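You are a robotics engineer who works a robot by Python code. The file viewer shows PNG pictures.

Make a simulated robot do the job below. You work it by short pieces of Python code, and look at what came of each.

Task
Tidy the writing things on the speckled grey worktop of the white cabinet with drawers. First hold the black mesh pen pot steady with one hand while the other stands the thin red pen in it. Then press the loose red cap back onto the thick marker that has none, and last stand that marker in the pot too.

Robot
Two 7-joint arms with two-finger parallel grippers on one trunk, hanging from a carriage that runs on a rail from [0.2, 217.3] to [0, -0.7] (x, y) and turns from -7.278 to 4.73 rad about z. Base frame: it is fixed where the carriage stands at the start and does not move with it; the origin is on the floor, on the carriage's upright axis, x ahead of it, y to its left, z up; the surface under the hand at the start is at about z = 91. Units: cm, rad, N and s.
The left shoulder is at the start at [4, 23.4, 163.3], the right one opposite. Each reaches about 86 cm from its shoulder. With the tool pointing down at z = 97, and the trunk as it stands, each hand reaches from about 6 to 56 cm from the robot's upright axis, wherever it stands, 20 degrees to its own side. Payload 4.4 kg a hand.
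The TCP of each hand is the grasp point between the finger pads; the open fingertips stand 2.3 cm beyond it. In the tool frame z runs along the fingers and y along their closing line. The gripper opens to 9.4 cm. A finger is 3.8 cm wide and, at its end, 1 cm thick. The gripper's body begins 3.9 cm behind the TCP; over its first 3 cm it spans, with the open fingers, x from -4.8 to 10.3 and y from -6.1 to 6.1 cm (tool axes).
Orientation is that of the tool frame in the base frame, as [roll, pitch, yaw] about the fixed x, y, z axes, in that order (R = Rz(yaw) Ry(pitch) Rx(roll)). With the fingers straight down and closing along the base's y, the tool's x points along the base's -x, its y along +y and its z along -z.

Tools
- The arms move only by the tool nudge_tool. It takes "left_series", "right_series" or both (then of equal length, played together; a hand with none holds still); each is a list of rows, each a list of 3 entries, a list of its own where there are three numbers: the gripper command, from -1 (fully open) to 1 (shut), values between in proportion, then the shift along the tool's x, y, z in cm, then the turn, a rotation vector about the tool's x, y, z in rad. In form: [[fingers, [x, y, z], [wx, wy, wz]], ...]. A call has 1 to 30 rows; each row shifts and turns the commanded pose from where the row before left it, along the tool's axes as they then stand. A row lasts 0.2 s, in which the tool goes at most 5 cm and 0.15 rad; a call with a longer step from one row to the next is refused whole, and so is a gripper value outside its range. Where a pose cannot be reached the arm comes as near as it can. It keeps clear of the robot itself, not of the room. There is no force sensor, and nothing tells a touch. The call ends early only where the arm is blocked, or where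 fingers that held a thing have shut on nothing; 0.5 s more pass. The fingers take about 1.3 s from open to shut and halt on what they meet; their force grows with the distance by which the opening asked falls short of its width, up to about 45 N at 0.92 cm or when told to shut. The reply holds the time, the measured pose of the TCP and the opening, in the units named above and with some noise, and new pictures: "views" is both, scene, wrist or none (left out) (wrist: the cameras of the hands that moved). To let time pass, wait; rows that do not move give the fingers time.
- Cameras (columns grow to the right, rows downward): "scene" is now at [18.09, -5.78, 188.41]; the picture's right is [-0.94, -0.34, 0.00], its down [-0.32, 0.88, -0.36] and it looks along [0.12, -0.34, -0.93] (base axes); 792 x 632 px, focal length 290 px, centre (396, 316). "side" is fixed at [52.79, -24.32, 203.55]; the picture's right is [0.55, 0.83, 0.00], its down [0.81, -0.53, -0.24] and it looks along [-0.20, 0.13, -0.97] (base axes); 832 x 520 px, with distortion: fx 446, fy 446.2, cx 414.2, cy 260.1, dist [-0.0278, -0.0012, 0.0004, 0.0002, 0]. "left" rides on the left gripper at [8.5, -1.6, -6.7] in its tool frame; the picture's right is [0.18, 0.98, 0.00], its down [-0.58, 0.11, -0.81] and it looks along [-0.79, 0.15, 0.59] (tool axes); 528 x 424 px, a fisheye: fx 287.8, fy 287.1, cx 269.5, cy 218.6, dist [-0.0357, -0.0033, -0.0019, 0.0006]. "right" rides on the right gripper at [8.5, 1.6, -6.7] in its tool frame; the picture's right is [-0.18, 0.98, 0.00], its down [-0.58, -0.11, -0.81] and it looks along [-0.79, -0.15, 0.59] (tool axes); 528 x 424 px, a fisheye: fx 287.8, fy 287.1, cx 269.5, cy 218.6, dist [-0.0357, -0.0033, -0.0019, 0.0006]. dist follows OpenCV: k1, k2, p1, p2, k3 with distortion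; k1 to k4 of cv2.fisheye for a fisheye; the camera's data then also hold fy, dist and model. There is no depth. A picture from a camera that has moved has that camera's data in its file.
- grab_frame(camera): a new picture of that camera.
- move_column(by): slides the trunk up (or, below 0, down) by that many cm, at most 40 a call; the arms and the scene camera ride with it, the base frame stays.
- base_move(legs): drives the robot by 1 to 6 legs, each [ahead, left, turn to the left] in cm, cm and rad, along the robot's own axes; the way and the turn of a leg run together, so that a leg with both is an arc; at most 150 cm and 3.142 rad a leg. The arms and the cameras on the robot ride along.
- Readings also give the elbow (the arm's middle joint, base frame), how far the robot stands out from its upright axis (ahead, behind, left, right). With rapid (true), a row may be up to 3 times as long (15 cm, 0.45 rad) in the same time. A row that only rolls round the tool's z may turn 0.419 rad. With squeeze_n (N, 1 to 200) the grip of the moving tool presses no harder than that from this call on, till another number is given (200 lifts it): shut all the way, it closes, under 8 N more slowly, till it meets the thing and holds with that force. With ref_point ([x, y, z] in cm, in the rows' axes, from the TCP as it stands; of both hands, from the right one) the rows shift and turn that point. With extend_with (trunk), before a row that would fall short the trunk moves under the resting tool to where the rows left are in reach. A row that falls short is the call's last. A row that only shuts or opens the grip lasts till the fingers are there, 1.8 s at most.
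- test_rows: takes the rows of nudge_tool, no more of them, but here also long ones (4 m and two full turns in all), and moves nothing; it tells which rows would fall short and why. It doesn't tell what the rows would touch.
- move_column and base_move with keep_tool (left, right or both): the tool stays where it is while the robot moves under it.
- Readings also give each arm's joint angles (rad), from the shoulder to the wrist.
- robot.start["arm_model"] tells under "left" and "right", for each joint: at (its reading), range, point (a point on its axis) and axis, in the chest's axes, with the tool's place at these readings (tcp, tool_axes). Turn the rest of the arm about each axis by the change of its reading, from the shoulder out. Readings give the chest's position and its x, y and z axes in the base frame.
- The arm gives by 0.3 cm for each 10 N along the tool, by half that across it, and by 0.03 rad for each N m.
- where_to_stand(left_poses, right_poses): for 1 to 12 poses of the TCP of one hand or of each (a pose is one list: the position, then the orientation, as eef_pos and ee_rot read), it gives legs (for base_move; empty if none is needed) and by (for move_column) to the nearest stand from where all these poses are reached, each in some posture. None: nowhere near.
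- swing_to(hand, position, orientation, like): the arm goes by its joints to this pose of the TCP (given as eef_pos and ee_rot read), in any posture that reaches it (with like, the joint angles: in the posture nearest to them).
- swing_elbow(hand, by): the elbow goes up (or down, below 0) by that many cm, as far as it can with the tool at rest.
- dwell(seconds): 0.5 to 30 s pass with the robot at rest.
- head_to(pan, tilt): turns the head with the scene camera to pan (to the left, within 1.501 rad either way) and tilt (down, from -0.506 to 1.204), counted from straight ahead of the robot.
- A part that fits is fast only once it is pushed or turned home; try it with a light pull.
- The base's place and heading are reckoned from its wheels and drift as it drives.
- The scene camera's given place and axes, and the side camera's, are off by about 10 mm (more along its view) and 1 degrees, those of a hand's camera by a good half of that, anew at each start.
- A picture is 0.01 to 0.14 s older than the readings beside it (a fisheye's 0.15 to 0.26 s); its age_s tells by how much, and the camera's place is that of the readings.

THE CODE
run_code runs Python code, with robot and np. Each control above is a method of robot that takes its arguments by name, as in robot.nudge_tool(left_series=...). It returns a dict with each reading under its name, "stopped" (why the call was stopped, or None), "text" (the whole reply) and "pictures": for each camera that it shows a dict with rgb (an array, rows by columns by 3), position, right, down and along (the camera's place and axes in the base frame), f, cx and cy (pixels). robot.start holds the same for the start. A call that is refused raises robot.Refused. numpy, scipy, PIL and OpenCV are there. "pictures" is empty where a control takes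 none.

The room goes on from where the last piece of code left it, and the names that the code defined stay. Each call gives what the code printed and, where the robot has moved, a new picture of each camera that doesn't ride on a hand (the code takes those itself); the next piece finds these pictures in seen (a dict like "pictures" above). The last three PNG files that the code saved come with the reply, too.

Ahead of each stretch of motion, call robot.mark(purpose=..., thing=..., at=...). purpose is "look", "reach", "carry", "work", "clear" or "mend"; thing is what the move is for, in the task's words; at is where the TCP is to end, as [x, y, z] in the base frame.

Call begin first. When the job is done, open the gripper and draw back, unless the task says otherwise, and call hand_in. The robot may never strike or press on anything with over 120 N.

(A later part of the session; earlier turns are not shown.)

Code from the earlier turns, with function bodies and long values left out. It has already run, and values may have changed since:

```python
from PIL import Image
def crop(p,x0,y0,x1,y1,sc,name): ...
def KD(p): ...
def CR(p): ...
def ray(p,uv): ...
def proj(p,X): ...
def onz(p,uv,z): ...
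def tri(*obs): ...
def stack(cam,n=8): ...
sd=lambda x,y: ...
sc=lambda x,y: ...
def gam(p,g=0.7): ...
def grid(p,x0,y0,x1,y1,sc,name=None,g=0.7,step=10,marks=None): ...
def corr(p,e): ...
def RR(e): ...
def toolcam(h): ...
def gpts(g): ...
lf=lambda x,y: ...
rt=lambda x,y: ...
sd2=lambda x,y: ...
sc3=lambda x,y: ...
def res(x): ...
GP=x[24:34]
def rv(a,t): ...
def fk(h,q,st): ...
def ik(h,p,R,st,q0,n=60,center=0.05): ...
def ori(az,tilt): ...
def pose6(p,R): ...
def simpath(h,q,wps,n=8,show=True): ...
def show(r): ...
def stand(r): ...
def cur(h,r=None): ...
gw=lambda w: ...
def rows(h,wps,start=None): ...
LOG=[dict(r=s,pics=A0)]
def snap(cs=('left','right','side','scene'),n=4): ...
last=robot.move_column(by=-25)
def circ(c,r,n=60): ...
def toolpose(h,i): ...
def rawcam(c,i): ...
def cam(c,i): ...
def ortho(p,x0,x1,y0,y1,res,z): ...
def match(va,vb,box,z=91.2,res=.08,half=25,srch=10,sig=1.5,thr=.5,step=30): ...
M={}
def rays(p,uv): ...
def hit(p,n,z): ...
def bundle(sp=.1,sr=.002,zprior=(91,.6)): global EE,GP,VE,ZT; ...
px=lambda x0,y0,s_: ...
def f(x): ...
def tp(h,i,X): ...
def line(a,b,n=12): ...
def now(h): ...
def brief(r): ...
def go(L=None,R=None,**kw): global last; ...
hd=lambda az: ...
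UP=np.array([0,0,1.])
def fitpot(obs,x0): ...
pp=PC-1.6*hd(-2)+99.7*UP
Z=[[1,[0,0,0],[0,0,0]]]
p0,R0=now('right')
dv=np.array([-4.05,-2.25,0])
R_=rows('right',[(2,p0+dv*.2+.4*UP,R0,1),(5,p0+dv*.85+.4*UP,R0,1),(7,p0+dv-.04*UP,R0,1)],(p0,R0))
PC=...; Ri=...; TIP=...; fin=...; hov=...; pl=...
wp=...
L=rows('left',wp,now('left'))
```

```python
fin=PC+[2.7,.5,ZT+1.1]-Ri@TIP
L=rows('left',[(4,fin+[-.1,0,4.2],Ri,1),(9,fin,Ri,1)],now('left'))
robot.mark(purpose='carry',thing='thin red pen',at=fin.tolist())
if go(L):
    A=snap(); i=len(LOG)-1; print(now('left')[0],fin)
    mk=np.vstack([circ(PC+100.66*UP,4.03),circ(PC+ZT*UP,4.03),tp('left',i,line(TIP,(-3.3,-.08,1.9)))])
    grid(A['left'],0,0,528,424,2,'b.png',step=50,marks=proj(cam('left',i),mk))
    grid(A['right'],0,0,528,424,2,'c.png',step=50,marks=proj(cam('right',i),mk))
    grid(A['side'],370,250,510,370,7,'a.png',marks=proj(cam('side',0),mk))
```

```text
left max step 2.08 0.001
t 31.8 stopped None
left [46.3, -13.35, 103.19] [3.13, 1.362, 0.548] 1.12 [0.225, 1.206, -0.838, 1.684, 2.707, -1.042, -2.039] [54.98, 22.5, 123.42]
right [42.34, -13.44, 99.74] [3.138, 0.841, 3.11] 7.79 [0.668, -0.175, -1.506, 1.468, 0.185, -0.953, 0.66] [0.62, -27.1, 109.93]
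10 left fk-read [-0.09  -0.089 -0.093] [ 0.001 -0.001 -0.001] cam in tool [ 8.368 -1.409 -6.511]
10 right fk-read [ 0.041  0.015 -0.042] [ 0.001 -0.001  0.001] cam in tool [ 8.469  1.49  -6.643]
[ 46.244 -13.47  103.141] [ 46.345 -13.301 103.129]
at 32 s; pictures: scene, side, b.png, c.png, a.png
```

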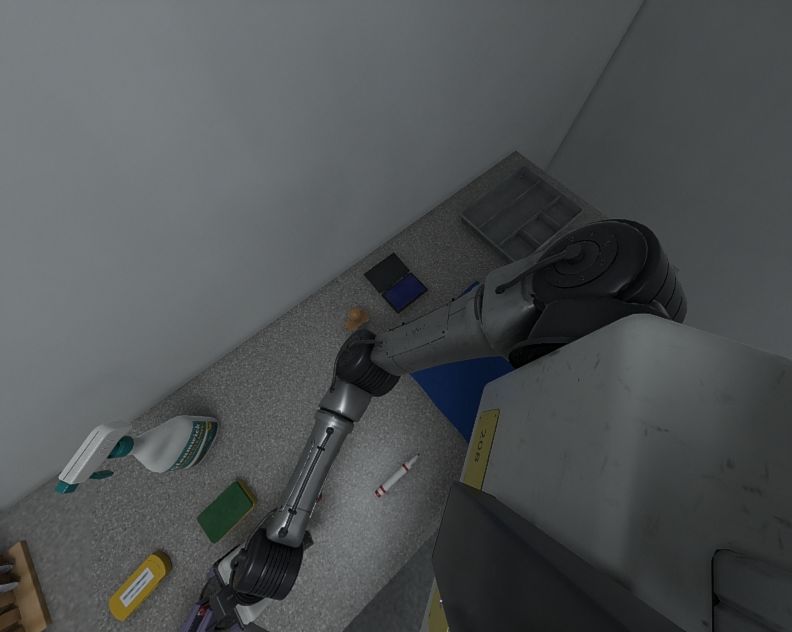

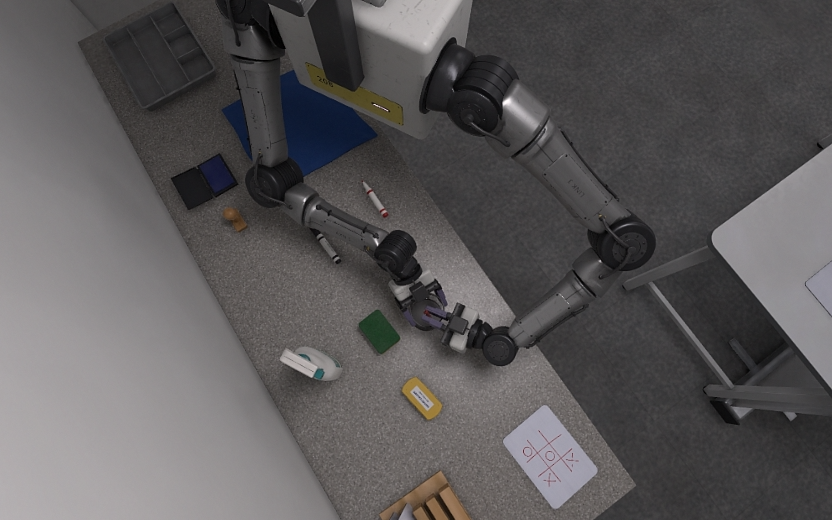

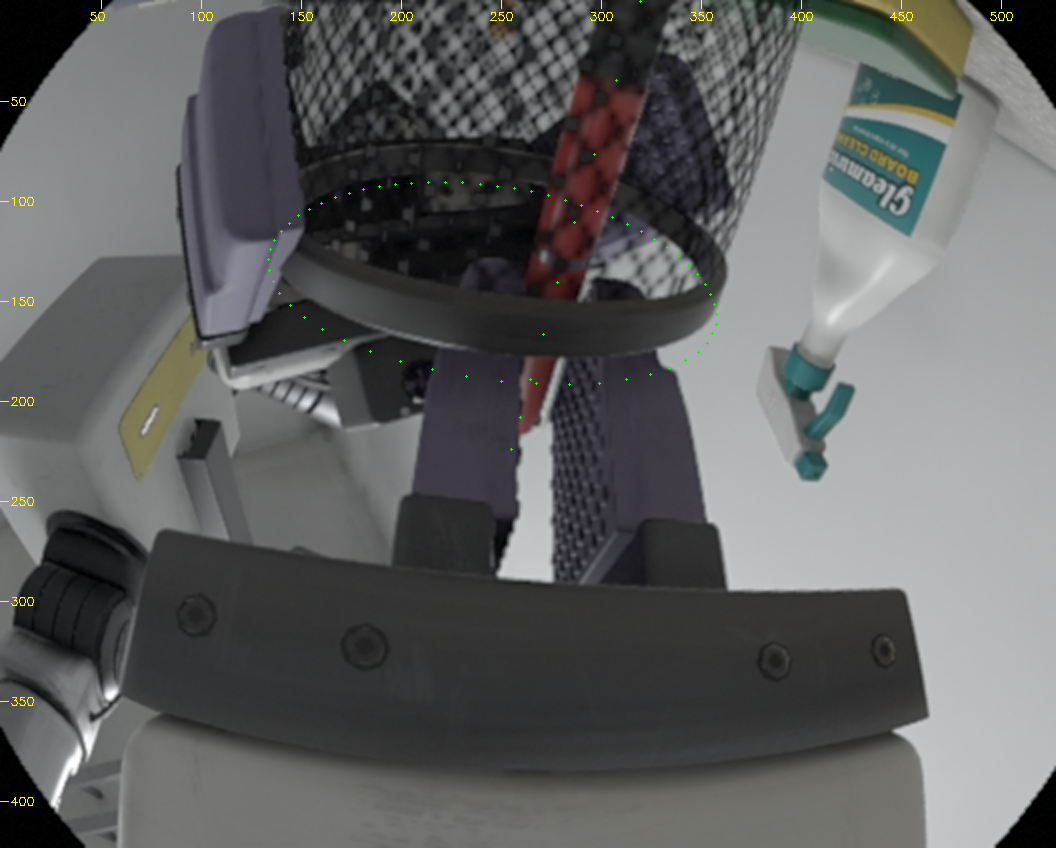

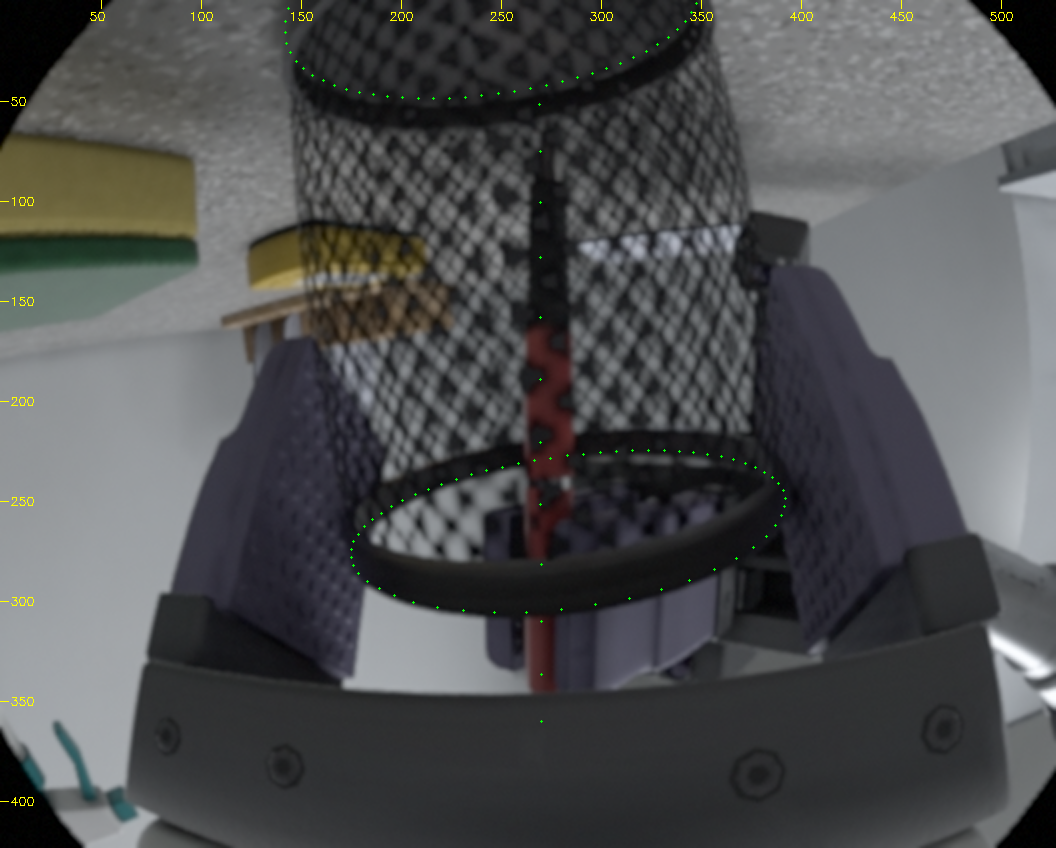

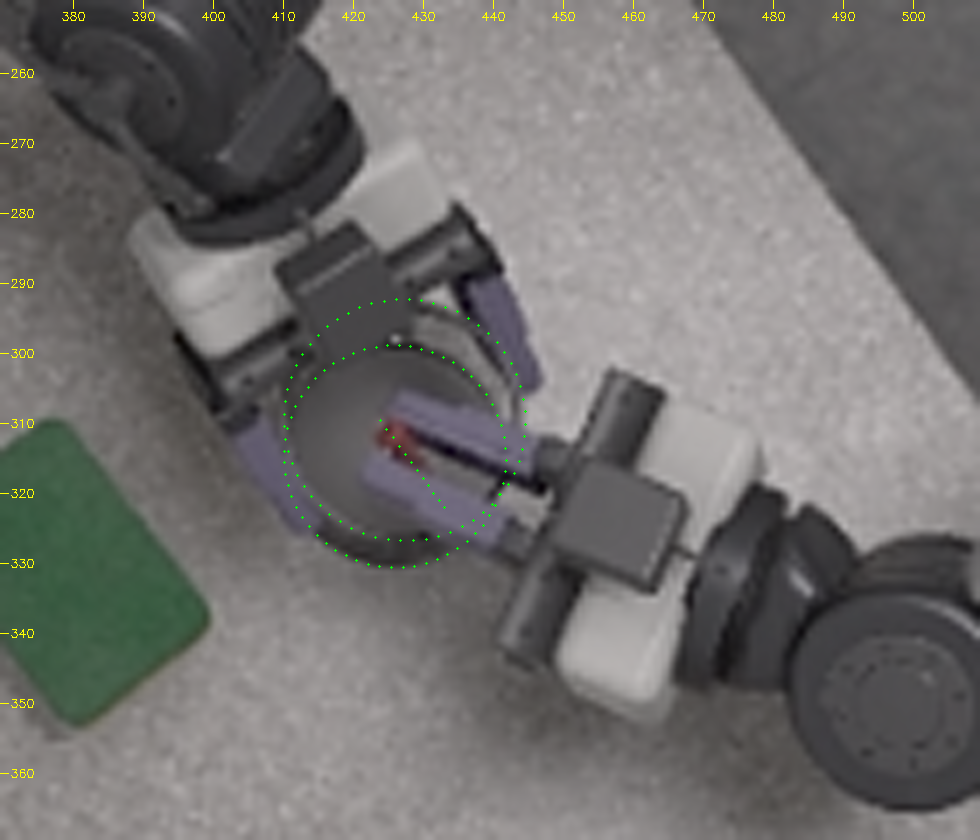

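```python
pl,Rl=now('left'); back=pl-5.5*Rl[:,2]+3*UP
L=[[gw(2.6),[0,0,0],[0,0,0]]]+rows('left',[(2,pl-2*Rl[:,2]+.6*UP,Rl,gw(2.6)),(5,back,ori(-146,26),gw(4.6))],(pl,Rl))
robot.mark(purpose='clear',thing='thin red pen',at=back.tolist())
if go(L):
    A=snap(); i=len(LOG)-1
    grid(A['left'],0,0,528,424,2,'b.png',step=50)
    grid(A['right'],0,0,528,424,2,'c.png',step=50)
    grid(A['side'],370,250,510,370,7,'a.png')
```

```text
left max step 1.75 0.082
t 34.1 stopped None
left [50.85, -10.75, 107.35] [3.142, 1.12, 0.593] 4.65 [0.197, 1.407, -0.754, 1.791, 2.597, -0.974, -1.881] [56.49, 25.07, 130.87]
right [42.36, -13.44, 99.75] [3.141, 0.839, 3.111] 7.79 [0.67, -0.175, -1.506, 1.47, 0.187, -0.956, 0.66] [0.65, -27.09, 110.13]
11 left fk-read [-0.082  0.045 -0.049] [-0.     0.002  0.001] cam in tool [ 8.384 -1.601 -6.784]
11 right fk-read [ 0.037 -0.018 -0.012] [ 0.003 -0.002  0.002] cam in tool [ 8.474  1.48  -6.636]
at 34 s; pictures: scene, side, b.png, c.png, a.png
```

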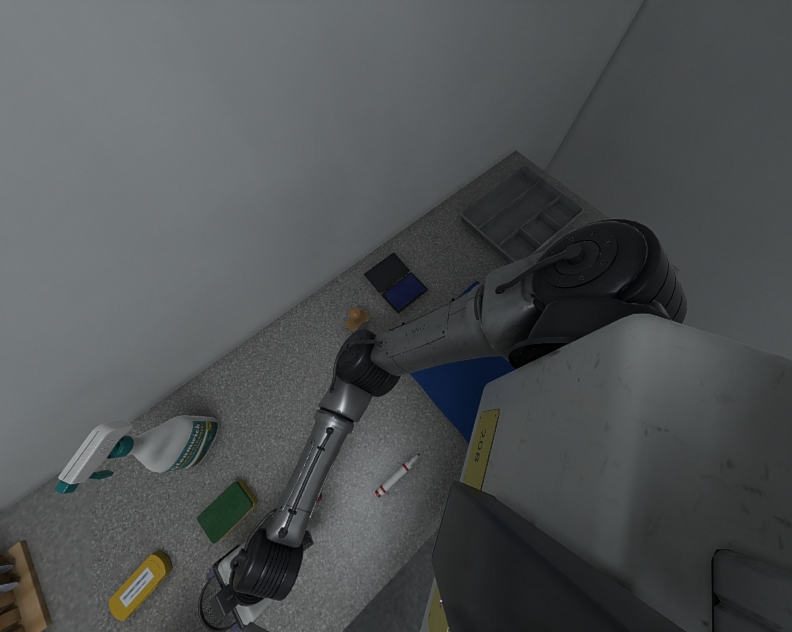

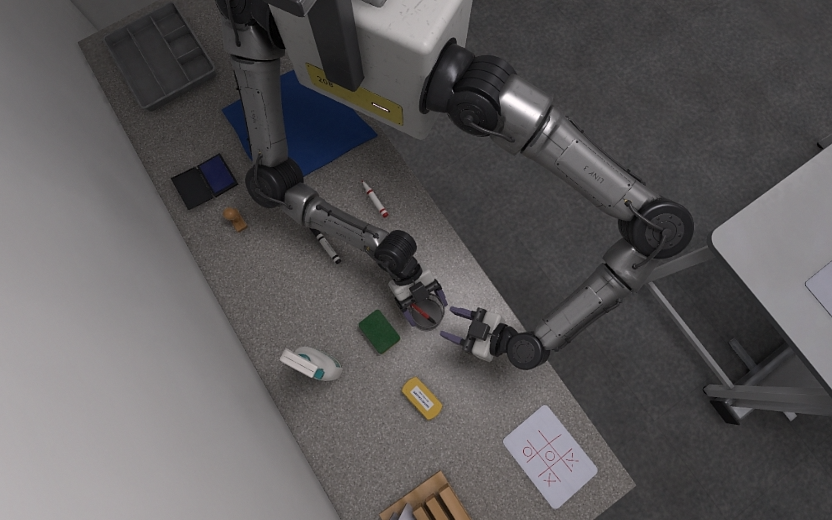

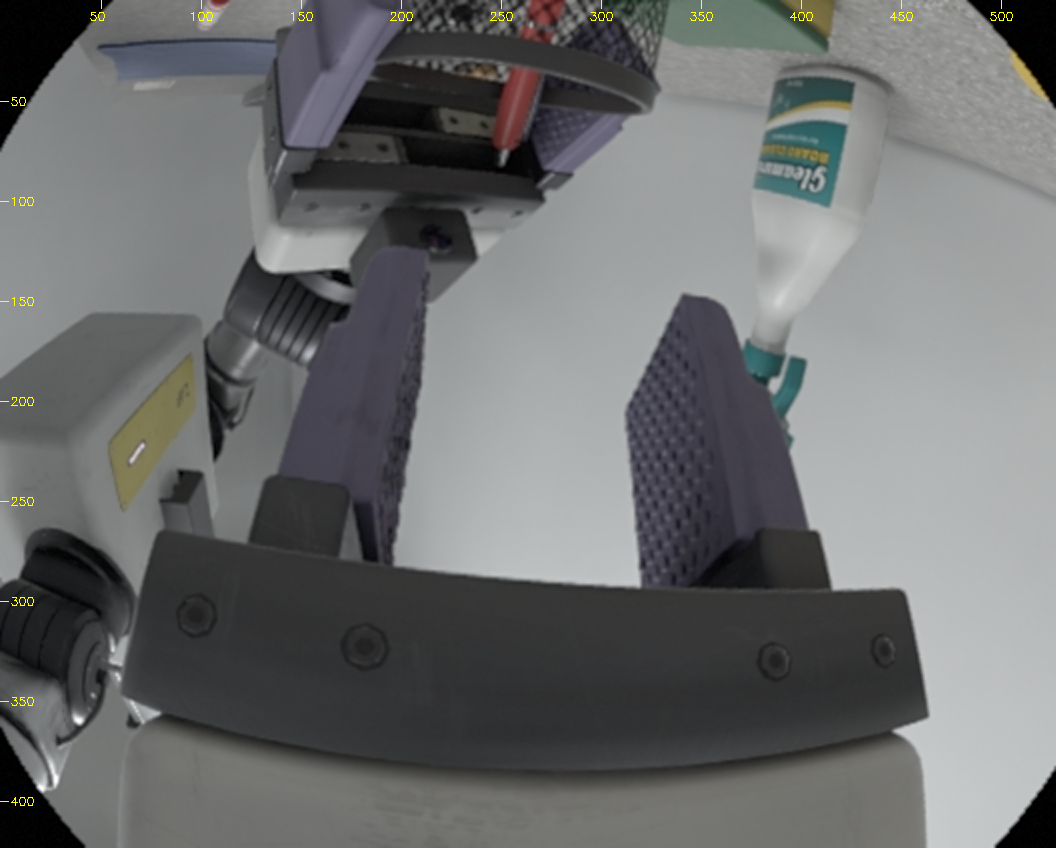

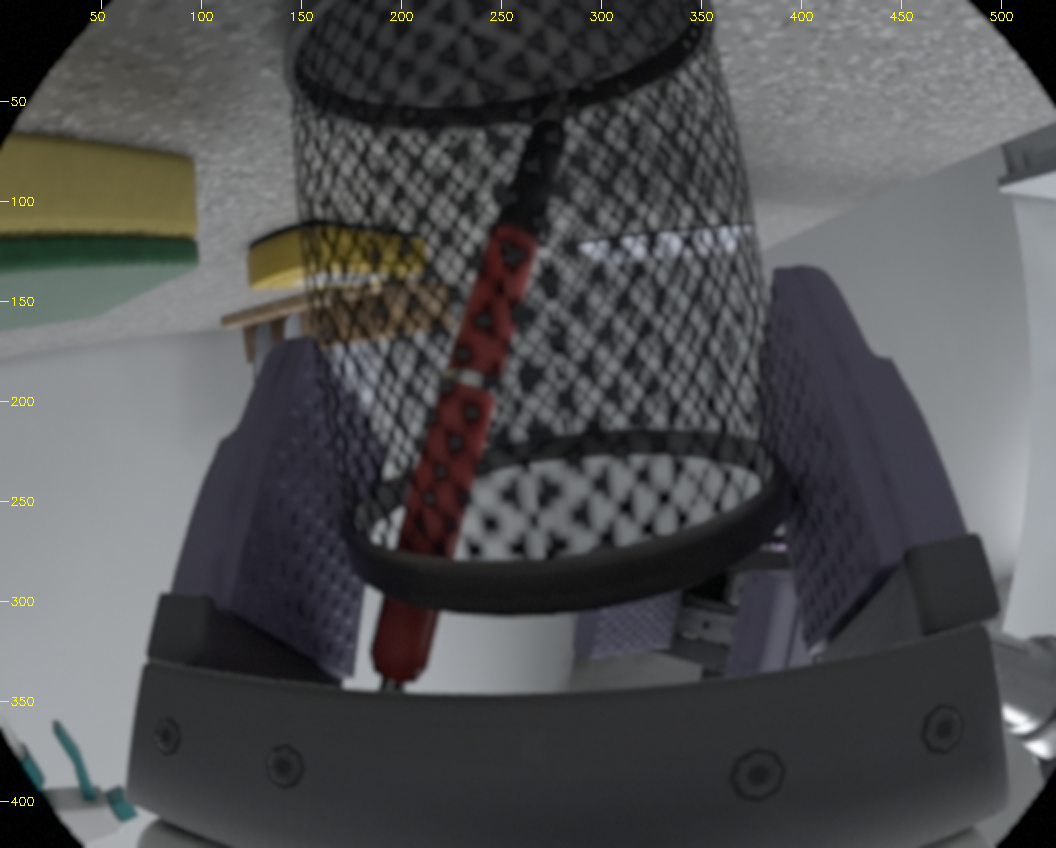

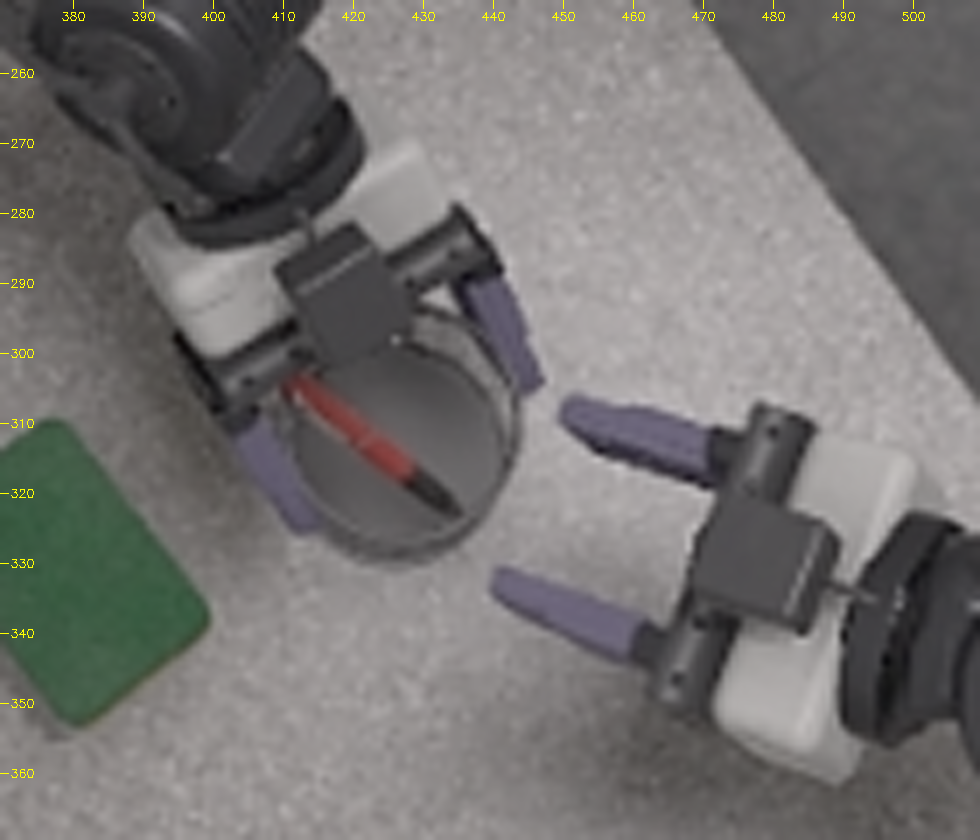

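```python
def oriU(az,tilt): return ori(az,tilt)@rv([0,0,1],np.pi)
st=stand(last); pr,Rr=now('right'); pl,Rl=now('left')
cs=cam('side',0)
mt=onz(cs,(361.8,180.8),ZT+.88); mb=onz(cs,(386,215.5),ZT+.88); cp=onz(cs,(379.8,258.7),ZT+4.1); print(mt,mb,cp,onz(cs,(369.3,191.3),ZT+1.2))
mg=mt+(mb-mt)/np.linalg.norm(mb-mt)*5.7; mg[2]=93.55; cg=np.array([cp[0],cp[1],94.5])
for dz,(cx,cy),az,azl in[(10,(24,-14),80,-130),(10,(22,-14),95,-135),(12,(22,-12),90,-130)]:
    s2=st[:3]+(st[3]+dz,); print(dz,cx,cy,az)
    simpath('right',last['right_joint angles'],[(pr,Rr,st),(pr-7*Rr[:,2],Rr,st),((22,-9,102.5),ori(0,70),st),(mg+5*UP,ori(0,90),st),(mg,ori(0,90),st),(mg+dz*UP,ori(0,90),s2),((cx,cy,101),oriU(az,0),s2),(np.array((cx,cy,101))-6*hd(az),oriU(az,0),s2)])
    simpath('left',last['left_joint angles'],[(pl,Rl,st),((40,-9,110),ori(-135,65),st),(cg+6*UP,ori(-125,90),st),(cg,ori(-125,90),st),(cg+dz*UP,ori(-125,90),s2),((cx,cy+1.4,113),ori(azl,90),s2),((cx,cy+1.4,107),ori(azl,90),s2),((44,-12,116),ori(azl,90),s2),((44,-12,104),ori(azl,90),s2)])
print(robot.test_rows(right_series=rows('right',[(4,pr-7*Rr[:,2],Rr,-1),(9,(22,-9,102.5),ori(0,70),-1),(14,mg+5*UP,ori(0,90),0),(17,mg,ori(0,90),0)],(pr,Rr)),
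  left_series=rows('left',[(4,pl+[-1,0,2],ori(-144,36),0),(9,(40,-9,110),ori(-135,65),0),(14,cg+6*UP,ori(-125,90),0),(17,cg,ori(-125,90),0)],(pl,Rl)))['text'])
```

```text
[ 4.212 -7.792 91.853] [16.251 -7.706 91.853] [ 26.159 -15.734  95.073] [ 8.066 -7.774 92.173]
10 24 -14 80
  right [ 37.172 -13.328 104.376] err 0.00 [ 0.61 -0.07 -1.43  1.77  0.17 -1.16  0.6 ] elbow [ -3. -28. 108.]
  right [ 22.   -9.  102.5] err 0.00 [ 0.56  0.03 -1.53  2.09  0.39 -1.74  0.67] elbow [ -7. -28. 106.]
  right [ 9.912 -7.752 98.55 ] err 0.00 [ 0.58  0.17 -1.71  2.22  0.59 -1.9   0.88] elbow [-12. -31. 107.]
  right [ 9.912 -7.752 93.55 ] err 0.00 [ 0.61  0.18 -1.82  2.1   0.56 -1.73  0.89] elbow [-12. -32. 107.]
  right [  9.912  -7.752 103.55 ] err 0.00 [ 0.6   0.19 -1.81  2.1   0.55 -1.74  0.88] elbow [-12. -32. 117.]
  right [ 24 -14 101] err 0.00 [ 0.41 -0.01 -1.09  1.01  1.96 -1.54  1.24] elbow [ -8. -25. 114.]
  right [ 22.958 -19.909 101.   ] err 0.00 [ 0.47  0.01 -1.03  0.91  1.98 -1.65  1.19] elbow [ -8. -27. 116.]
  left [ 40  -9 110] err 0.00 [ 0.29  1.46 -0.76  2.45  1.29 -0.95 -0.38] elbow [ 57.  25. 133.]
  left [ 26.159 -15.734 100.5  ] err 0.00 [ 0.56  0.7  -1.23  2.31  0.77 -1.76  0.27] elbow [ 50.   6. 113.]
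  left [ 26.159 -15.734  94.5  ] err 0.00 [ 0.61  0.71 -1.42  2.17  0.7  -1.56  0.29] elbow [ 50.   6. 114.]
  left [ 26.159 -15.734 104.5  ] err 0.00 [ 0.64  0.72 -1.46  2.17  0.71 -1.54  0.31] elbow [ 51.   5. 124.]
  left [ 24.  -12.6 113. ] err 0.00 [ 0.79  0.73 -1.51  2.44  0.84 -1.7   0.44] elbow [ 53.   3. 127.]
  left [ 24.  -12.6 107. ] err 0.00 [ 0.74  0.73 -1.62  2.31  0.71 -1.56  0.4 ] elbow [ 52.   4. 126.]
  left [ 44 -12 116] err 0.00 [ 0.92  1.23 -1.38  2.28  1.13 -1.39 -0.14] elbow [ 59.  16. 139.]
  left [ 44 -12 104] err 0.00 [ 0.68  1.11 -1.38  2.05  0.92 -1.22 -0.18] elbow [ 57.  15. 133.]
10 22 -14 95
  right [ 37.172 -13.328 104.376] err 0.00 [ 0.61 -0.07 -1.43  1.77  0.17 -1.16  0.6 ] elbow [ -3. -28. 108.]
  right [ 22.   -9.  102.5] err 0.00 [ 0.56  0.03 -1.53  2.09  0.39 -1.74  0.67] elbow [ -7. -28. 106.]
  right [ 9.912 -7.752 98.55 ] err 0.00 [ 0.58  0.17 -1.71  2.22  0.59 -1.9   0.88] elbow [-12. -31. 107.]
  right [ 9.912 -7.752 93.55 ] err 0.00 [ 0.61  0.18 -1.82  2.1   0.56 -1.73  0.89] elbow [-12. -32. 107.]
  right [  9.912  -7.752 103.55 ] err 0.00 [ 0.6   0.19 -1.81  2.1   0.55 -1.74  0.88] elbow [-12. -32. 117.]
  right [ 22 -14 101] err 0.00 [ 0.5  -0.05 -1.21  0.9   1.98 -1.74  1.18] elbow [ -5. -26. 116.]
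  right [ 22.523 -19.977 101.   ] err 0.00 [ 0.59 -0.09 -1.15  0.69  1.97 -1.87  1.08] elbow [ -3. -28. 118.]
  left [ 40  -9 110] err 0.00 [ 0.29  1.46 -0.76  2.45  1.29 -0.95 -0.38] elbow [ 57.  25. 133.]
  left [ 26.159 -15.734 100.5  ] err 0.00 [ 0.56  0.7  -1.23  2.31  0.77 -1.76  0.27] elbow [ 50.   6. 113.]
  left [ 26.159 -15.734  94.5  ] err 0.00 [ 0.61  0.71 -1.42  2.17  0.7  -1.56  0.29] elbow [ 50.   6. 114.]
  left [ 26.159 -15.734 104.5  ] err 0.00 [ 0.64  0.72 -1.46  2.17  0.71 -1.54  0.31] elbow [ 51.   5. 124.]
  left [ 22.  -12.6 113. ] err 0.00 [ 0.8   0.67 -1.55  2.45  0.82 -1.72  0.42] elbow [ 52.   1. 126.]
  left [ 22.  -12.6 107. ] err 0.00 [ 0.76  0.67 -1.66  2.31  0.71 -1.58  0.38] elbow [ 51.   2. 125.]
  left [ 44 -12 116] err 0.00 [ 0.95  1.24 -1.42  2.28  1.13 -1.38 -0.22] elbow [ 59.  16. 140.]
  left [ 44 -12 104] err 0.00 [ 0.69  1.11 -1.4   2.05  0.92 -1.21 -0.26] elbow [ 57.  15. 133.]
12 22 -12 90
  right [ 37.172 -13.328 104.376] err 0.00 [ 0.61 -0.07 -1.43  1.77  0.17 -1.16  0.6 ] elbow [ -3. -28. 108.]
  right [ 22.   -9.  102.5] err 0.00 [ 0.56  0.03 -1.53  2.09  0.39 -1.74  0.67] elbow [ -7. -28. 106.]
  right [ 9.912 -7.752 98.55 ] err 0.00 [ 0.58  0.17 -1.71  2.22  0.59 -1.9   0.88] elbow [-12. -31. 107.]
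  right [ 9.912 -7.752 93.55 ] err 0.00 [ 0.61  0.18 -1.82  2.1   0.56 -1.73  0.89] elbow [-12. -32. 107.]
  right [  9.912  -7.752 105.55 ] err 0.00 [ 0.6   0.19 -1.81  2.1   0.55 -1.74  0.88] elbow [-12. -32. 119.]
  right [ 22 -12 101] err 0.00 [ 0.43 -0.05 -1.17  0.9   1.94 -1.66  1.15] elbow [ -6. -24. 117.]
  right [ 22. -18. 101.] err 0.00 [ 0.51 -0.07 -1.11  0.74  1.94 -1.78  1.08] elbow [ -4. -26. 118.]
  left [ 40  -9 110] err 0.00 [ 0.29  1.46 -0.76  2.45  1.29 -0.95 -0.38] elbow [ 57.  25. 133.]
  left [ 26.159 -15.734 100.5  ] err 0.00 [ 0.56  0.7  -1.23  2.31  0.77 -1.76  0.27] elbow [ 50.   6. 113.]
  left [ 26.159 -15.734  94.5  ] err 0.00 [ 0.61  0.71 -1.42  2.17  0.7  -1.56  0.29] elbow [ 50.   6. 114.]
  left [ 26.159 -15.734 106.5  ] err 0.00 [ 0.64  0.72 -1.46  2.17  0.71 -1.54  0.31] elbow [ 51.   5. 126.]
  left [ 22.  -10.6 113. ] err 0.00 [ 0.71  0.7  -1.55  2.45  0.73 -1.71  0.47] elbow [ 51.   4. 127.]
  left [ 22.  -10.6 107. ] err 0.00 [ 0.65  0.71 -1.62  2.31  0.61 -1.57  0.42] elbow [ 50.   5. 126.]
  left [ 44 -12 116] err 0.00 [ 0.86  1.22 -1.37  2.25  1.09 -1.37 -0.14] elbow [ 58.  16. 140.]
  left [ 44 -12 104] err 0.00 [ 0.63  1.08 -1.36  2.    0.89 -1.19 -0.2 ] elbow [ 56.  15. 134.]
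right max step 3.64 0.098
left max step 4.69 0.106
every row is in reach
at 34 s; pictures: scene, side
```

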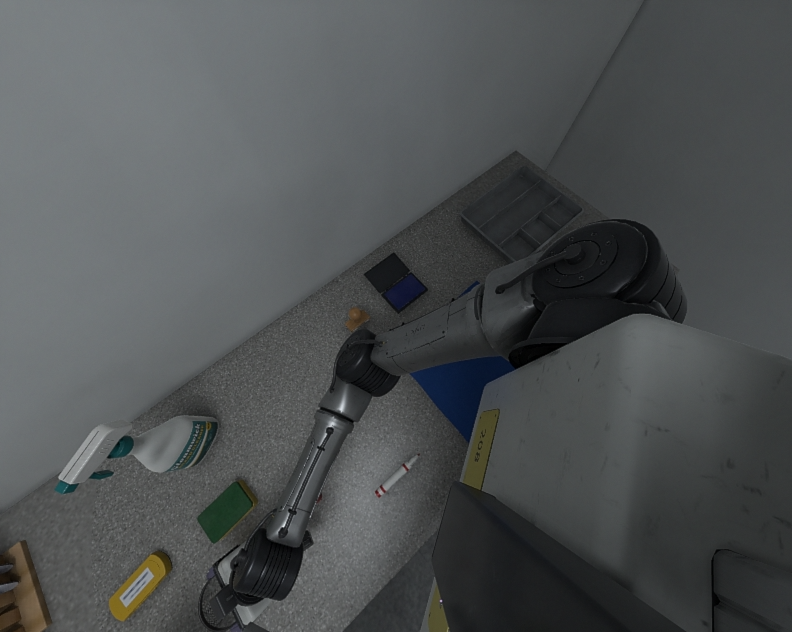

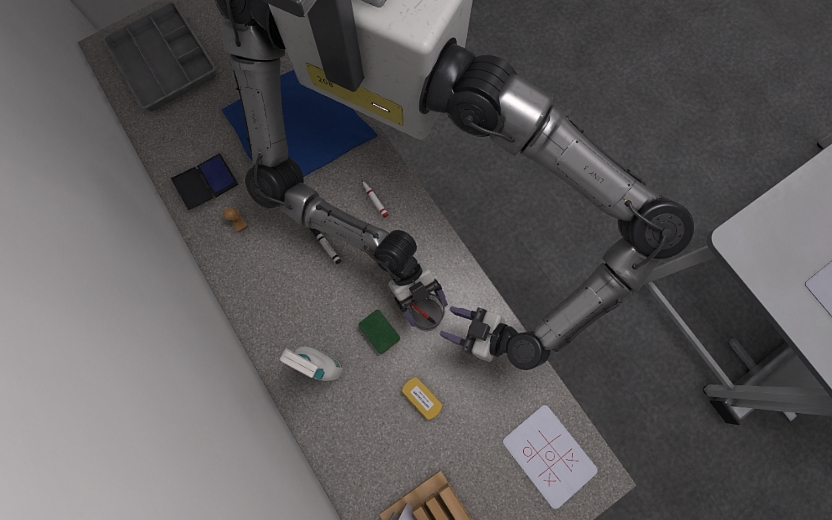

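```python
pr,Rr=now('right'); bk=pr-6*hd(-2)+3*UP
R_=[[-1,[0,0,0],[0,0,0]]]+rows('right',[(3,pr-2.4*hd(-2)+1*UP,Rr,-1),(6,bk,ori(-2,46),-1)],(pr,Rr))
robot.mark(purpose='clear',thing='black mesh pen pot',at=bk.tolist())
if go(None,R_):
    A=snap(); i=len(LOG)-1
    mk=np.vstack([circ(PC+100.66*UP,4.03),circ(PC+ZT*UP,4.03)])
    grid(A['right'],0,0,528,424,2,'c.png',step=50,marks=proj(cam('right',i),mk))
    grid(A['side'],370,250,510,370,7,'a.png',marks=proj(cam('side',0),mk))
```

```text
right max step 1.56 0.024
t 36.6 stopped None
left [50.87, -10.71, 107.33] [3.142, 1.122, 0.593] 4.65 [0.197, 1.408, -0.752, 1.791, 2.599, -0.974, -1.881] [56.49, 25.07, 130.87]
right [36.21, -13.3, 102.71] [3.141, 0.763, 3.105] 9.41 [0.681, -0.063, -1.511, 1.752, 0.23, -1.187, 0.689] [-2.62, -29.8, 109.2]
12 left fk-read [ 0.01  -0.066  0.022] [-0.001  0.     0.002] cam in tool [ 8.355 -1.599 -6.793]
12 right fk-read [ 0.117 -0.014 -0.085] [ 0. -0.  0.] cam in tool [ 8.451  1.684 -6.641]
at 37 s; pictures: scene, side, c.png, a.png
```

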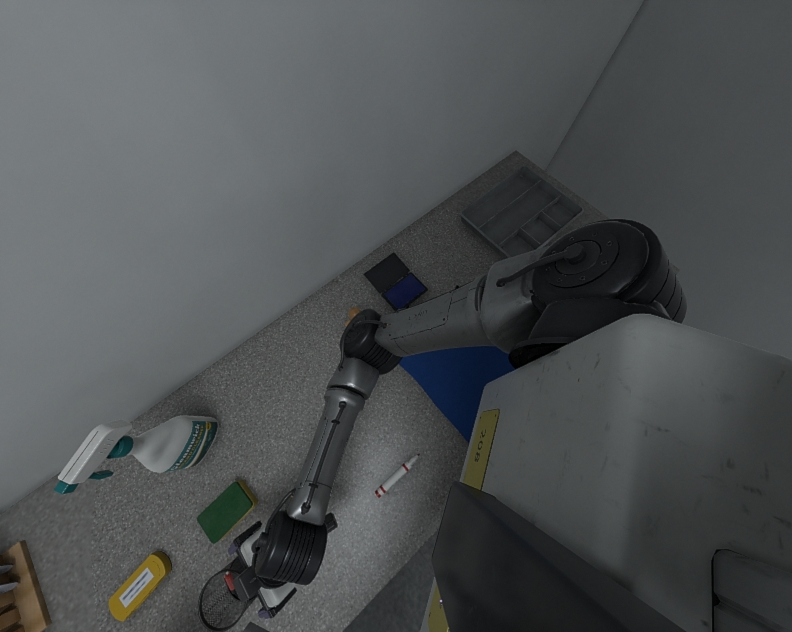

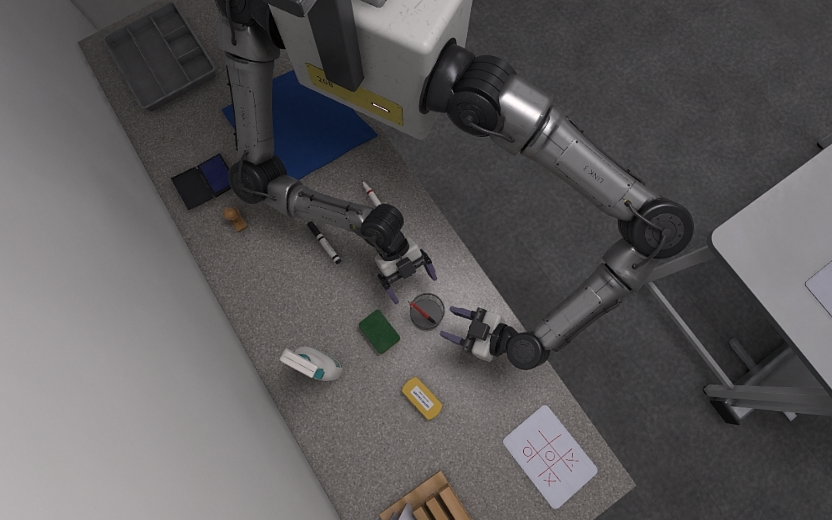

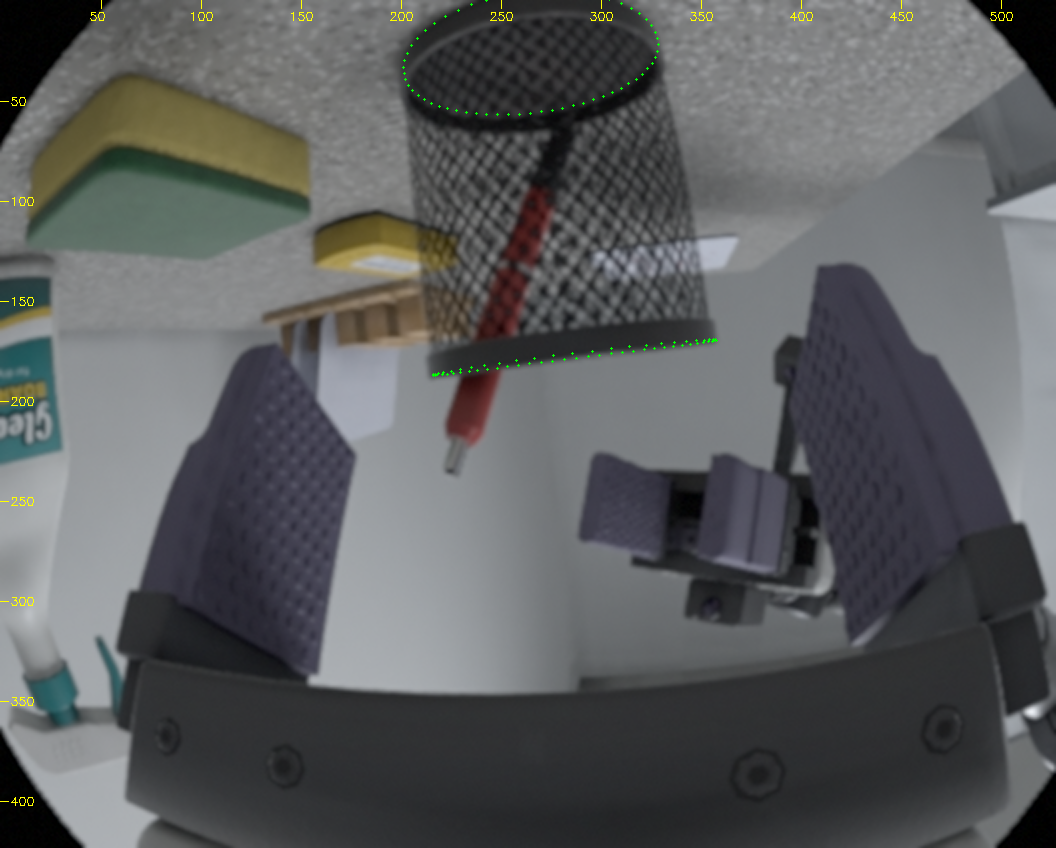

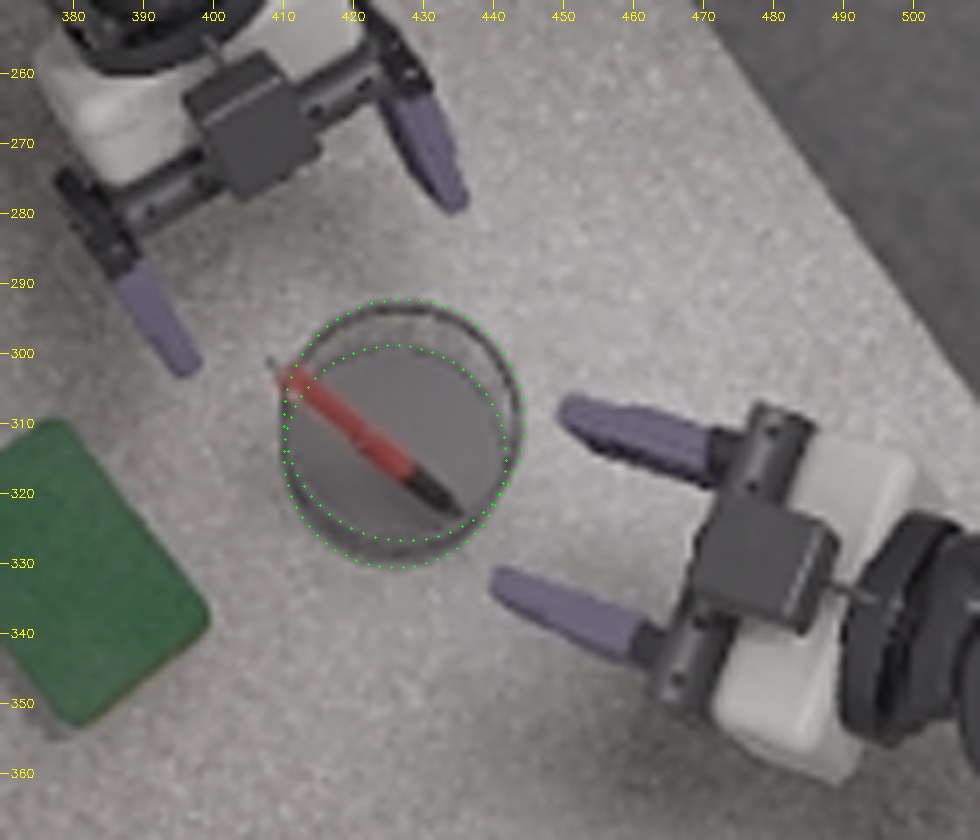

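```python
print('stamp',tri((cam('side',0),(230,214)),(cam('scene',3),(358,314))))
pr,Rr=now('right'); pl,Rl=now('left')
Rm=ori(0.4,90); Rc=ori(-125,90)
R_=rows('right',[(5,(23,-9.5,102.3),ori(0,68),gw(6)),(11,mg+[.8,0,5.6],ori(0,89),gw(4.6)),(14,mg+4.2*UP,Rm,gw(4.6))],(pr,Rr))
L=rows('left',[(6,(41,-10,109.5),ori(-137,60),gw(5)),(11,cg+[2.3,1,9.5],ori(-127,85),gw(5)),(14,cg+6*UP,Rc,gw(5))],(pl,Rl))
robot.mark(purpose='reach',thing='thick marker without a cap and loose red cap',at=mg.tolist())
if go(L,R_):
    A=snap(); i=len(LOG)-1; print(now('left')[0],cg,now('right')[0],mg)
    mk=np.vstack([line(mt,mb),circ(cp,.95,24),circ(cp-4.1*UP,.95,24)])
    grid(A['right'],0,0,528,424,2,'c.png',step=50,marks=proj(cam('right',i),mk))
    grid(A['left'],0,0,528,424,2,'b.png',step=50,marks=proj(cam('left',i),mk))
```

```text
stamp (array([ -5.67 , -41.806,  94.659]), [0.03, 0.03])
right max step 3.03 0.076
left max step 3.5 0.103
t 39.9 stopped None
left [26.21, -15.33, 100.38] [3.138, -0.003, 0.959] 5.03 [0.461, 0.674, -1.126, 2.314, 0.719, -1.822, 0.211] [47.76, 8.05, 110.8]
right [9.97, -7.73, 97.72] [3.141, 0.003, -3.134] 4.87 [0.665, 0.154, -1.791, 2.199, 0.634, -1.824, 0.948] [-10.17, -32.81, 108.31]
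13 left fk-read [-0.012 -0.18  -0.067] [ 0.    -0.002 -0.   ] cam in tool [ 8.337 -1.511 -6.8  ]
13 right fk-read [ 0.105 -0.074  0.026] [-0.001 -0.001 -0.   ] cam in tool [ 8.368  1.608 -6.864]
[ 26.213 -15.436 100.362] [ 26.159 -15.734  94.5  ] [10.035 -7.748 97.761] [ 9.912 -7.752 93.55 ]
at 40 s; pictures: scene, side, c.png, b.png
```

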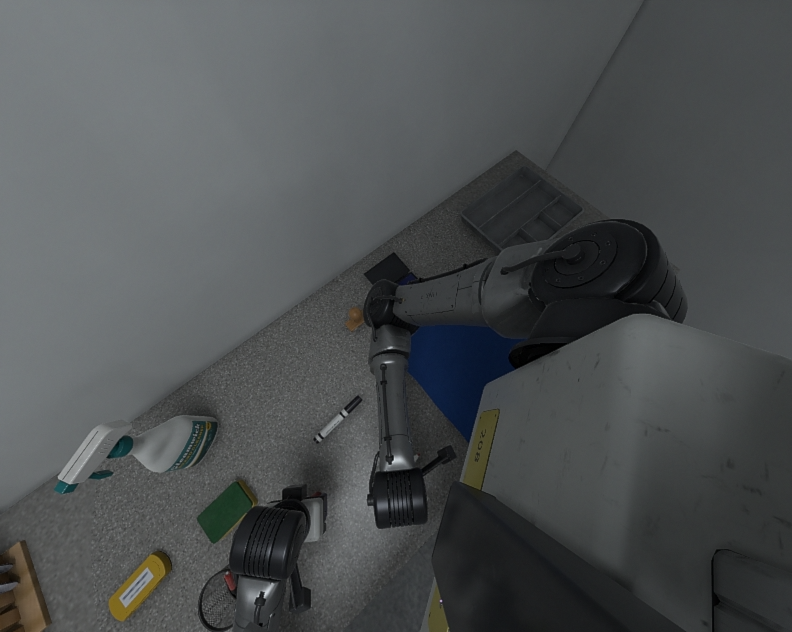

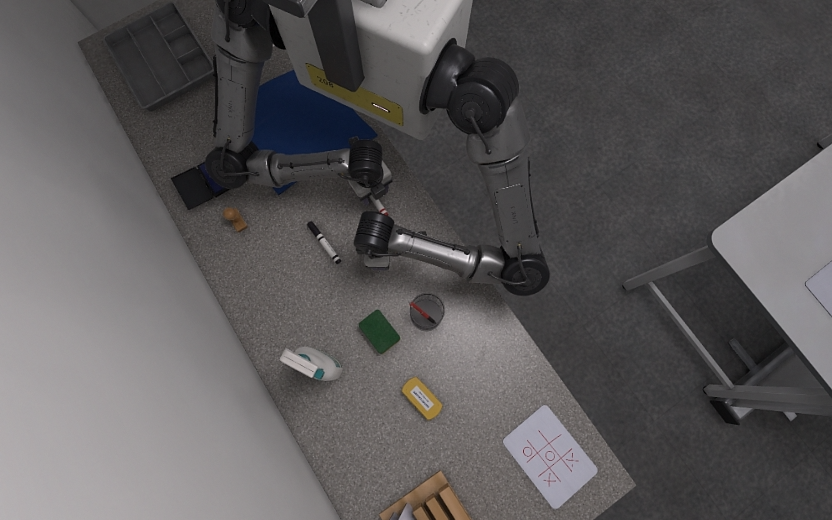

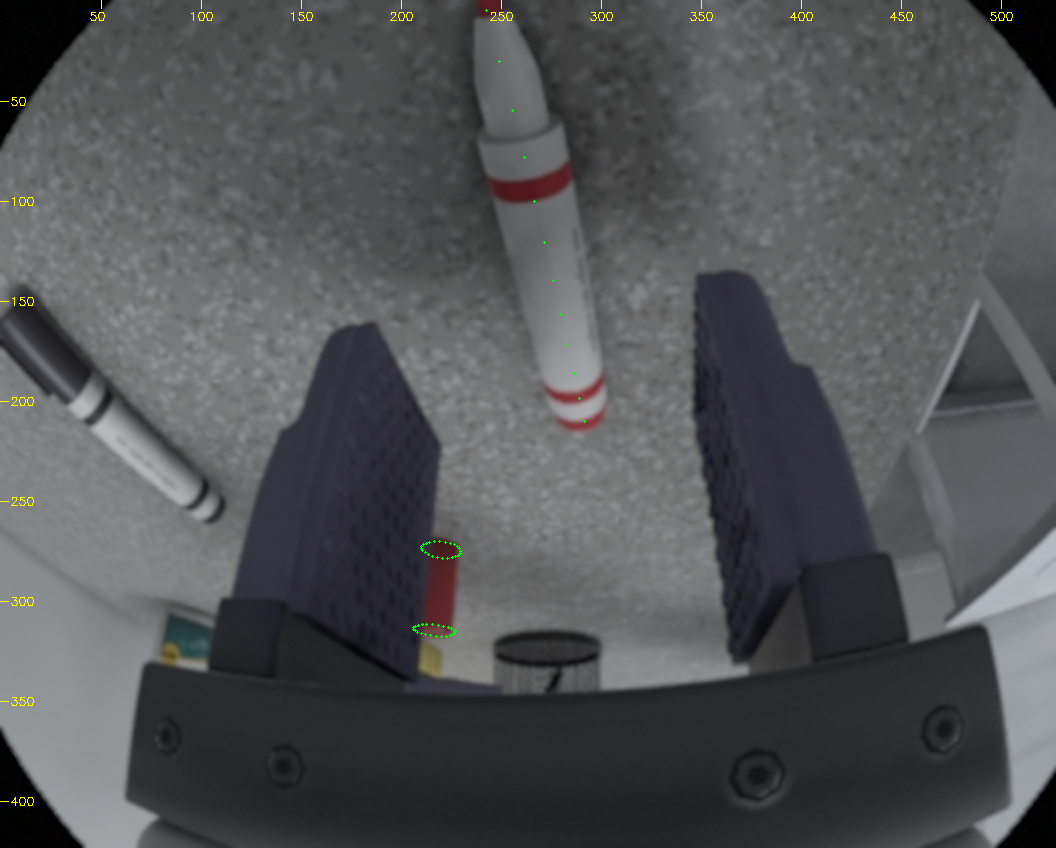

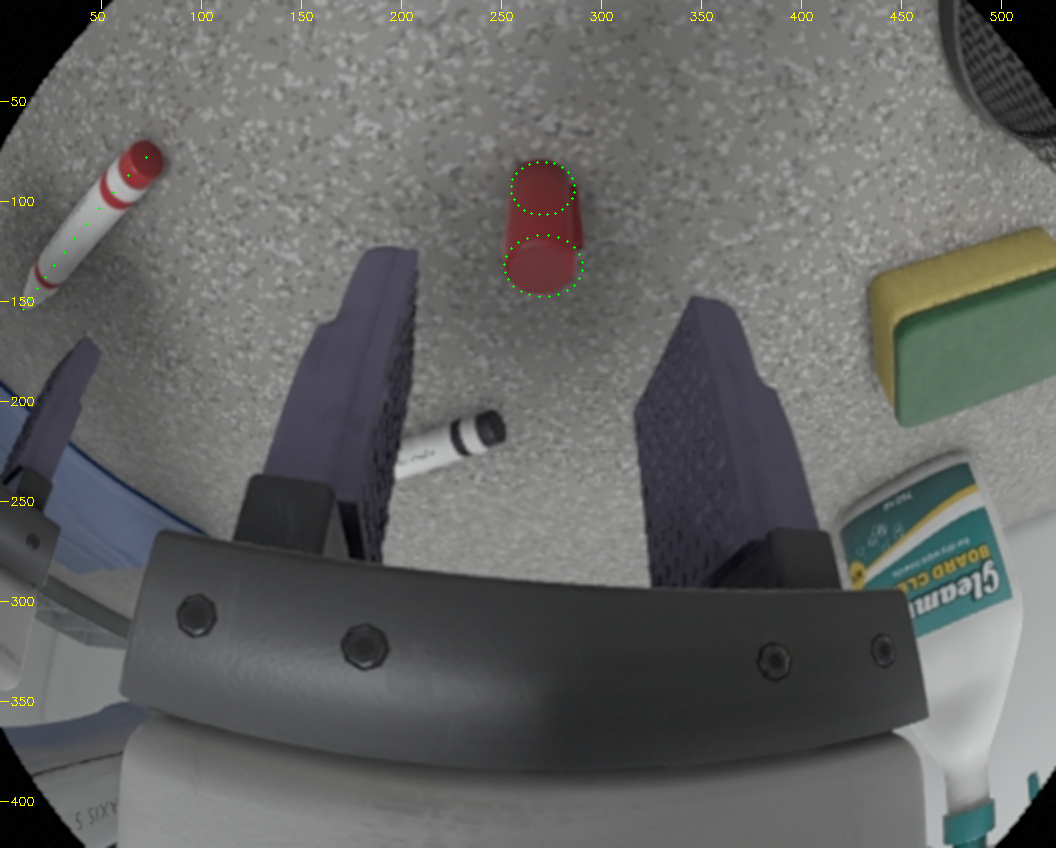

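```python
for va,vb,box in[(('left',13),('side',0),(8,42,-30,0)),(('right',13),('side',0),(0,30,-25,4)),(('right',13),('left',13),(5,32,-25,2))]:
    M[va,vb]=match(va,vb,box,z=ZT,half=16,step=20,srch=8)
bundle()
a=grid(A['left'],240,65,305,160,10,g=.6); b=grid(A['right'],195,255,245,330,10,g=.6)
o=np.zeros((950,1150,3),np.uint8);o[:,:650]=a;o[:750,650:]=b;Image.fromarray(o).save('a.png')
grid(A['right'],215,0,325,225,5,'b.png')
grid(A['right'],0,130,120,270,7,'c.png',g=.5)
```

```text
('left', 13) ('side', 0) 63 [ 0.01 -0.1   0.  ] [0.068 0.058 0.   ] 0.88179487
('right', 13) ('side', 0) 46 [ 0.402 -0.04   0.   ] [0.076 0.093 0.   ] 0.8826324
('right', 13) ('left', 13) 17 [0.406 0.017 0.   ] [0.039 0.014 0.   ] 0.8957031
cost 370.48733388490456 3452 ZT 90.9444775313443 0.09011327123567164
[[-0.062 -0.17   0.704  0.002  0.005 -0.011]
 [-0.087 -0.919  1.896  0.003 -0.007 -0.001]
 [ 0.275  0.629 -0.966  0.001  0.007  0.001]
 [-0.405  0.698 -0.148 -0.004 -0.002 -0.015]]
[ 1.791  2.253  2.554  2.176  3.973 -4.785  4.702 -3.925 -5.831  4.745]
('left', 0) [ 0.024  0.157  0.005 -0.     0.     0.002]
('left', 1) [-0.141  0.084  0.011 -0.     0.002  0.001]
('left', 2) [-0.211 -0.041 -0.118  0.006  0.004 -0.001]
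('left', 3) [-0.038 -0.074 -0.009 -0.    -0.002  0.001]
('left', 4) [ 0.081  0.031  0.054  0.    -0.001 -0.   ]
('left', 13) [ 0.009  0.018 -0.025 -0.005 -0.001 -0.   ]
('right', 0) [ 0.029 -0.077  0.108 -0.001  0.     0.001]
('right', 1) [-0.042 -0.075  0.065 -0.     0.002 -0.   ]
('right', 3) [ 0.023 -0.096 -0.023  0.001  0.     0.001]
('right', 4) [ 0.045  0.057 -0.069 -0.001 -0.002  0.001]
('right', 13) [ 0.016  0.159  0.004  0.002  0.001 -0.   ]
('scene', 3) [-0.007  0.01  -0.001 -0.    -0.    -0.   ]
('side', 0) [ 0.048  0.09  -0.037  0.     0.001  0.   ]
at 40 s; pictures: a.png, b.png, c.png
```

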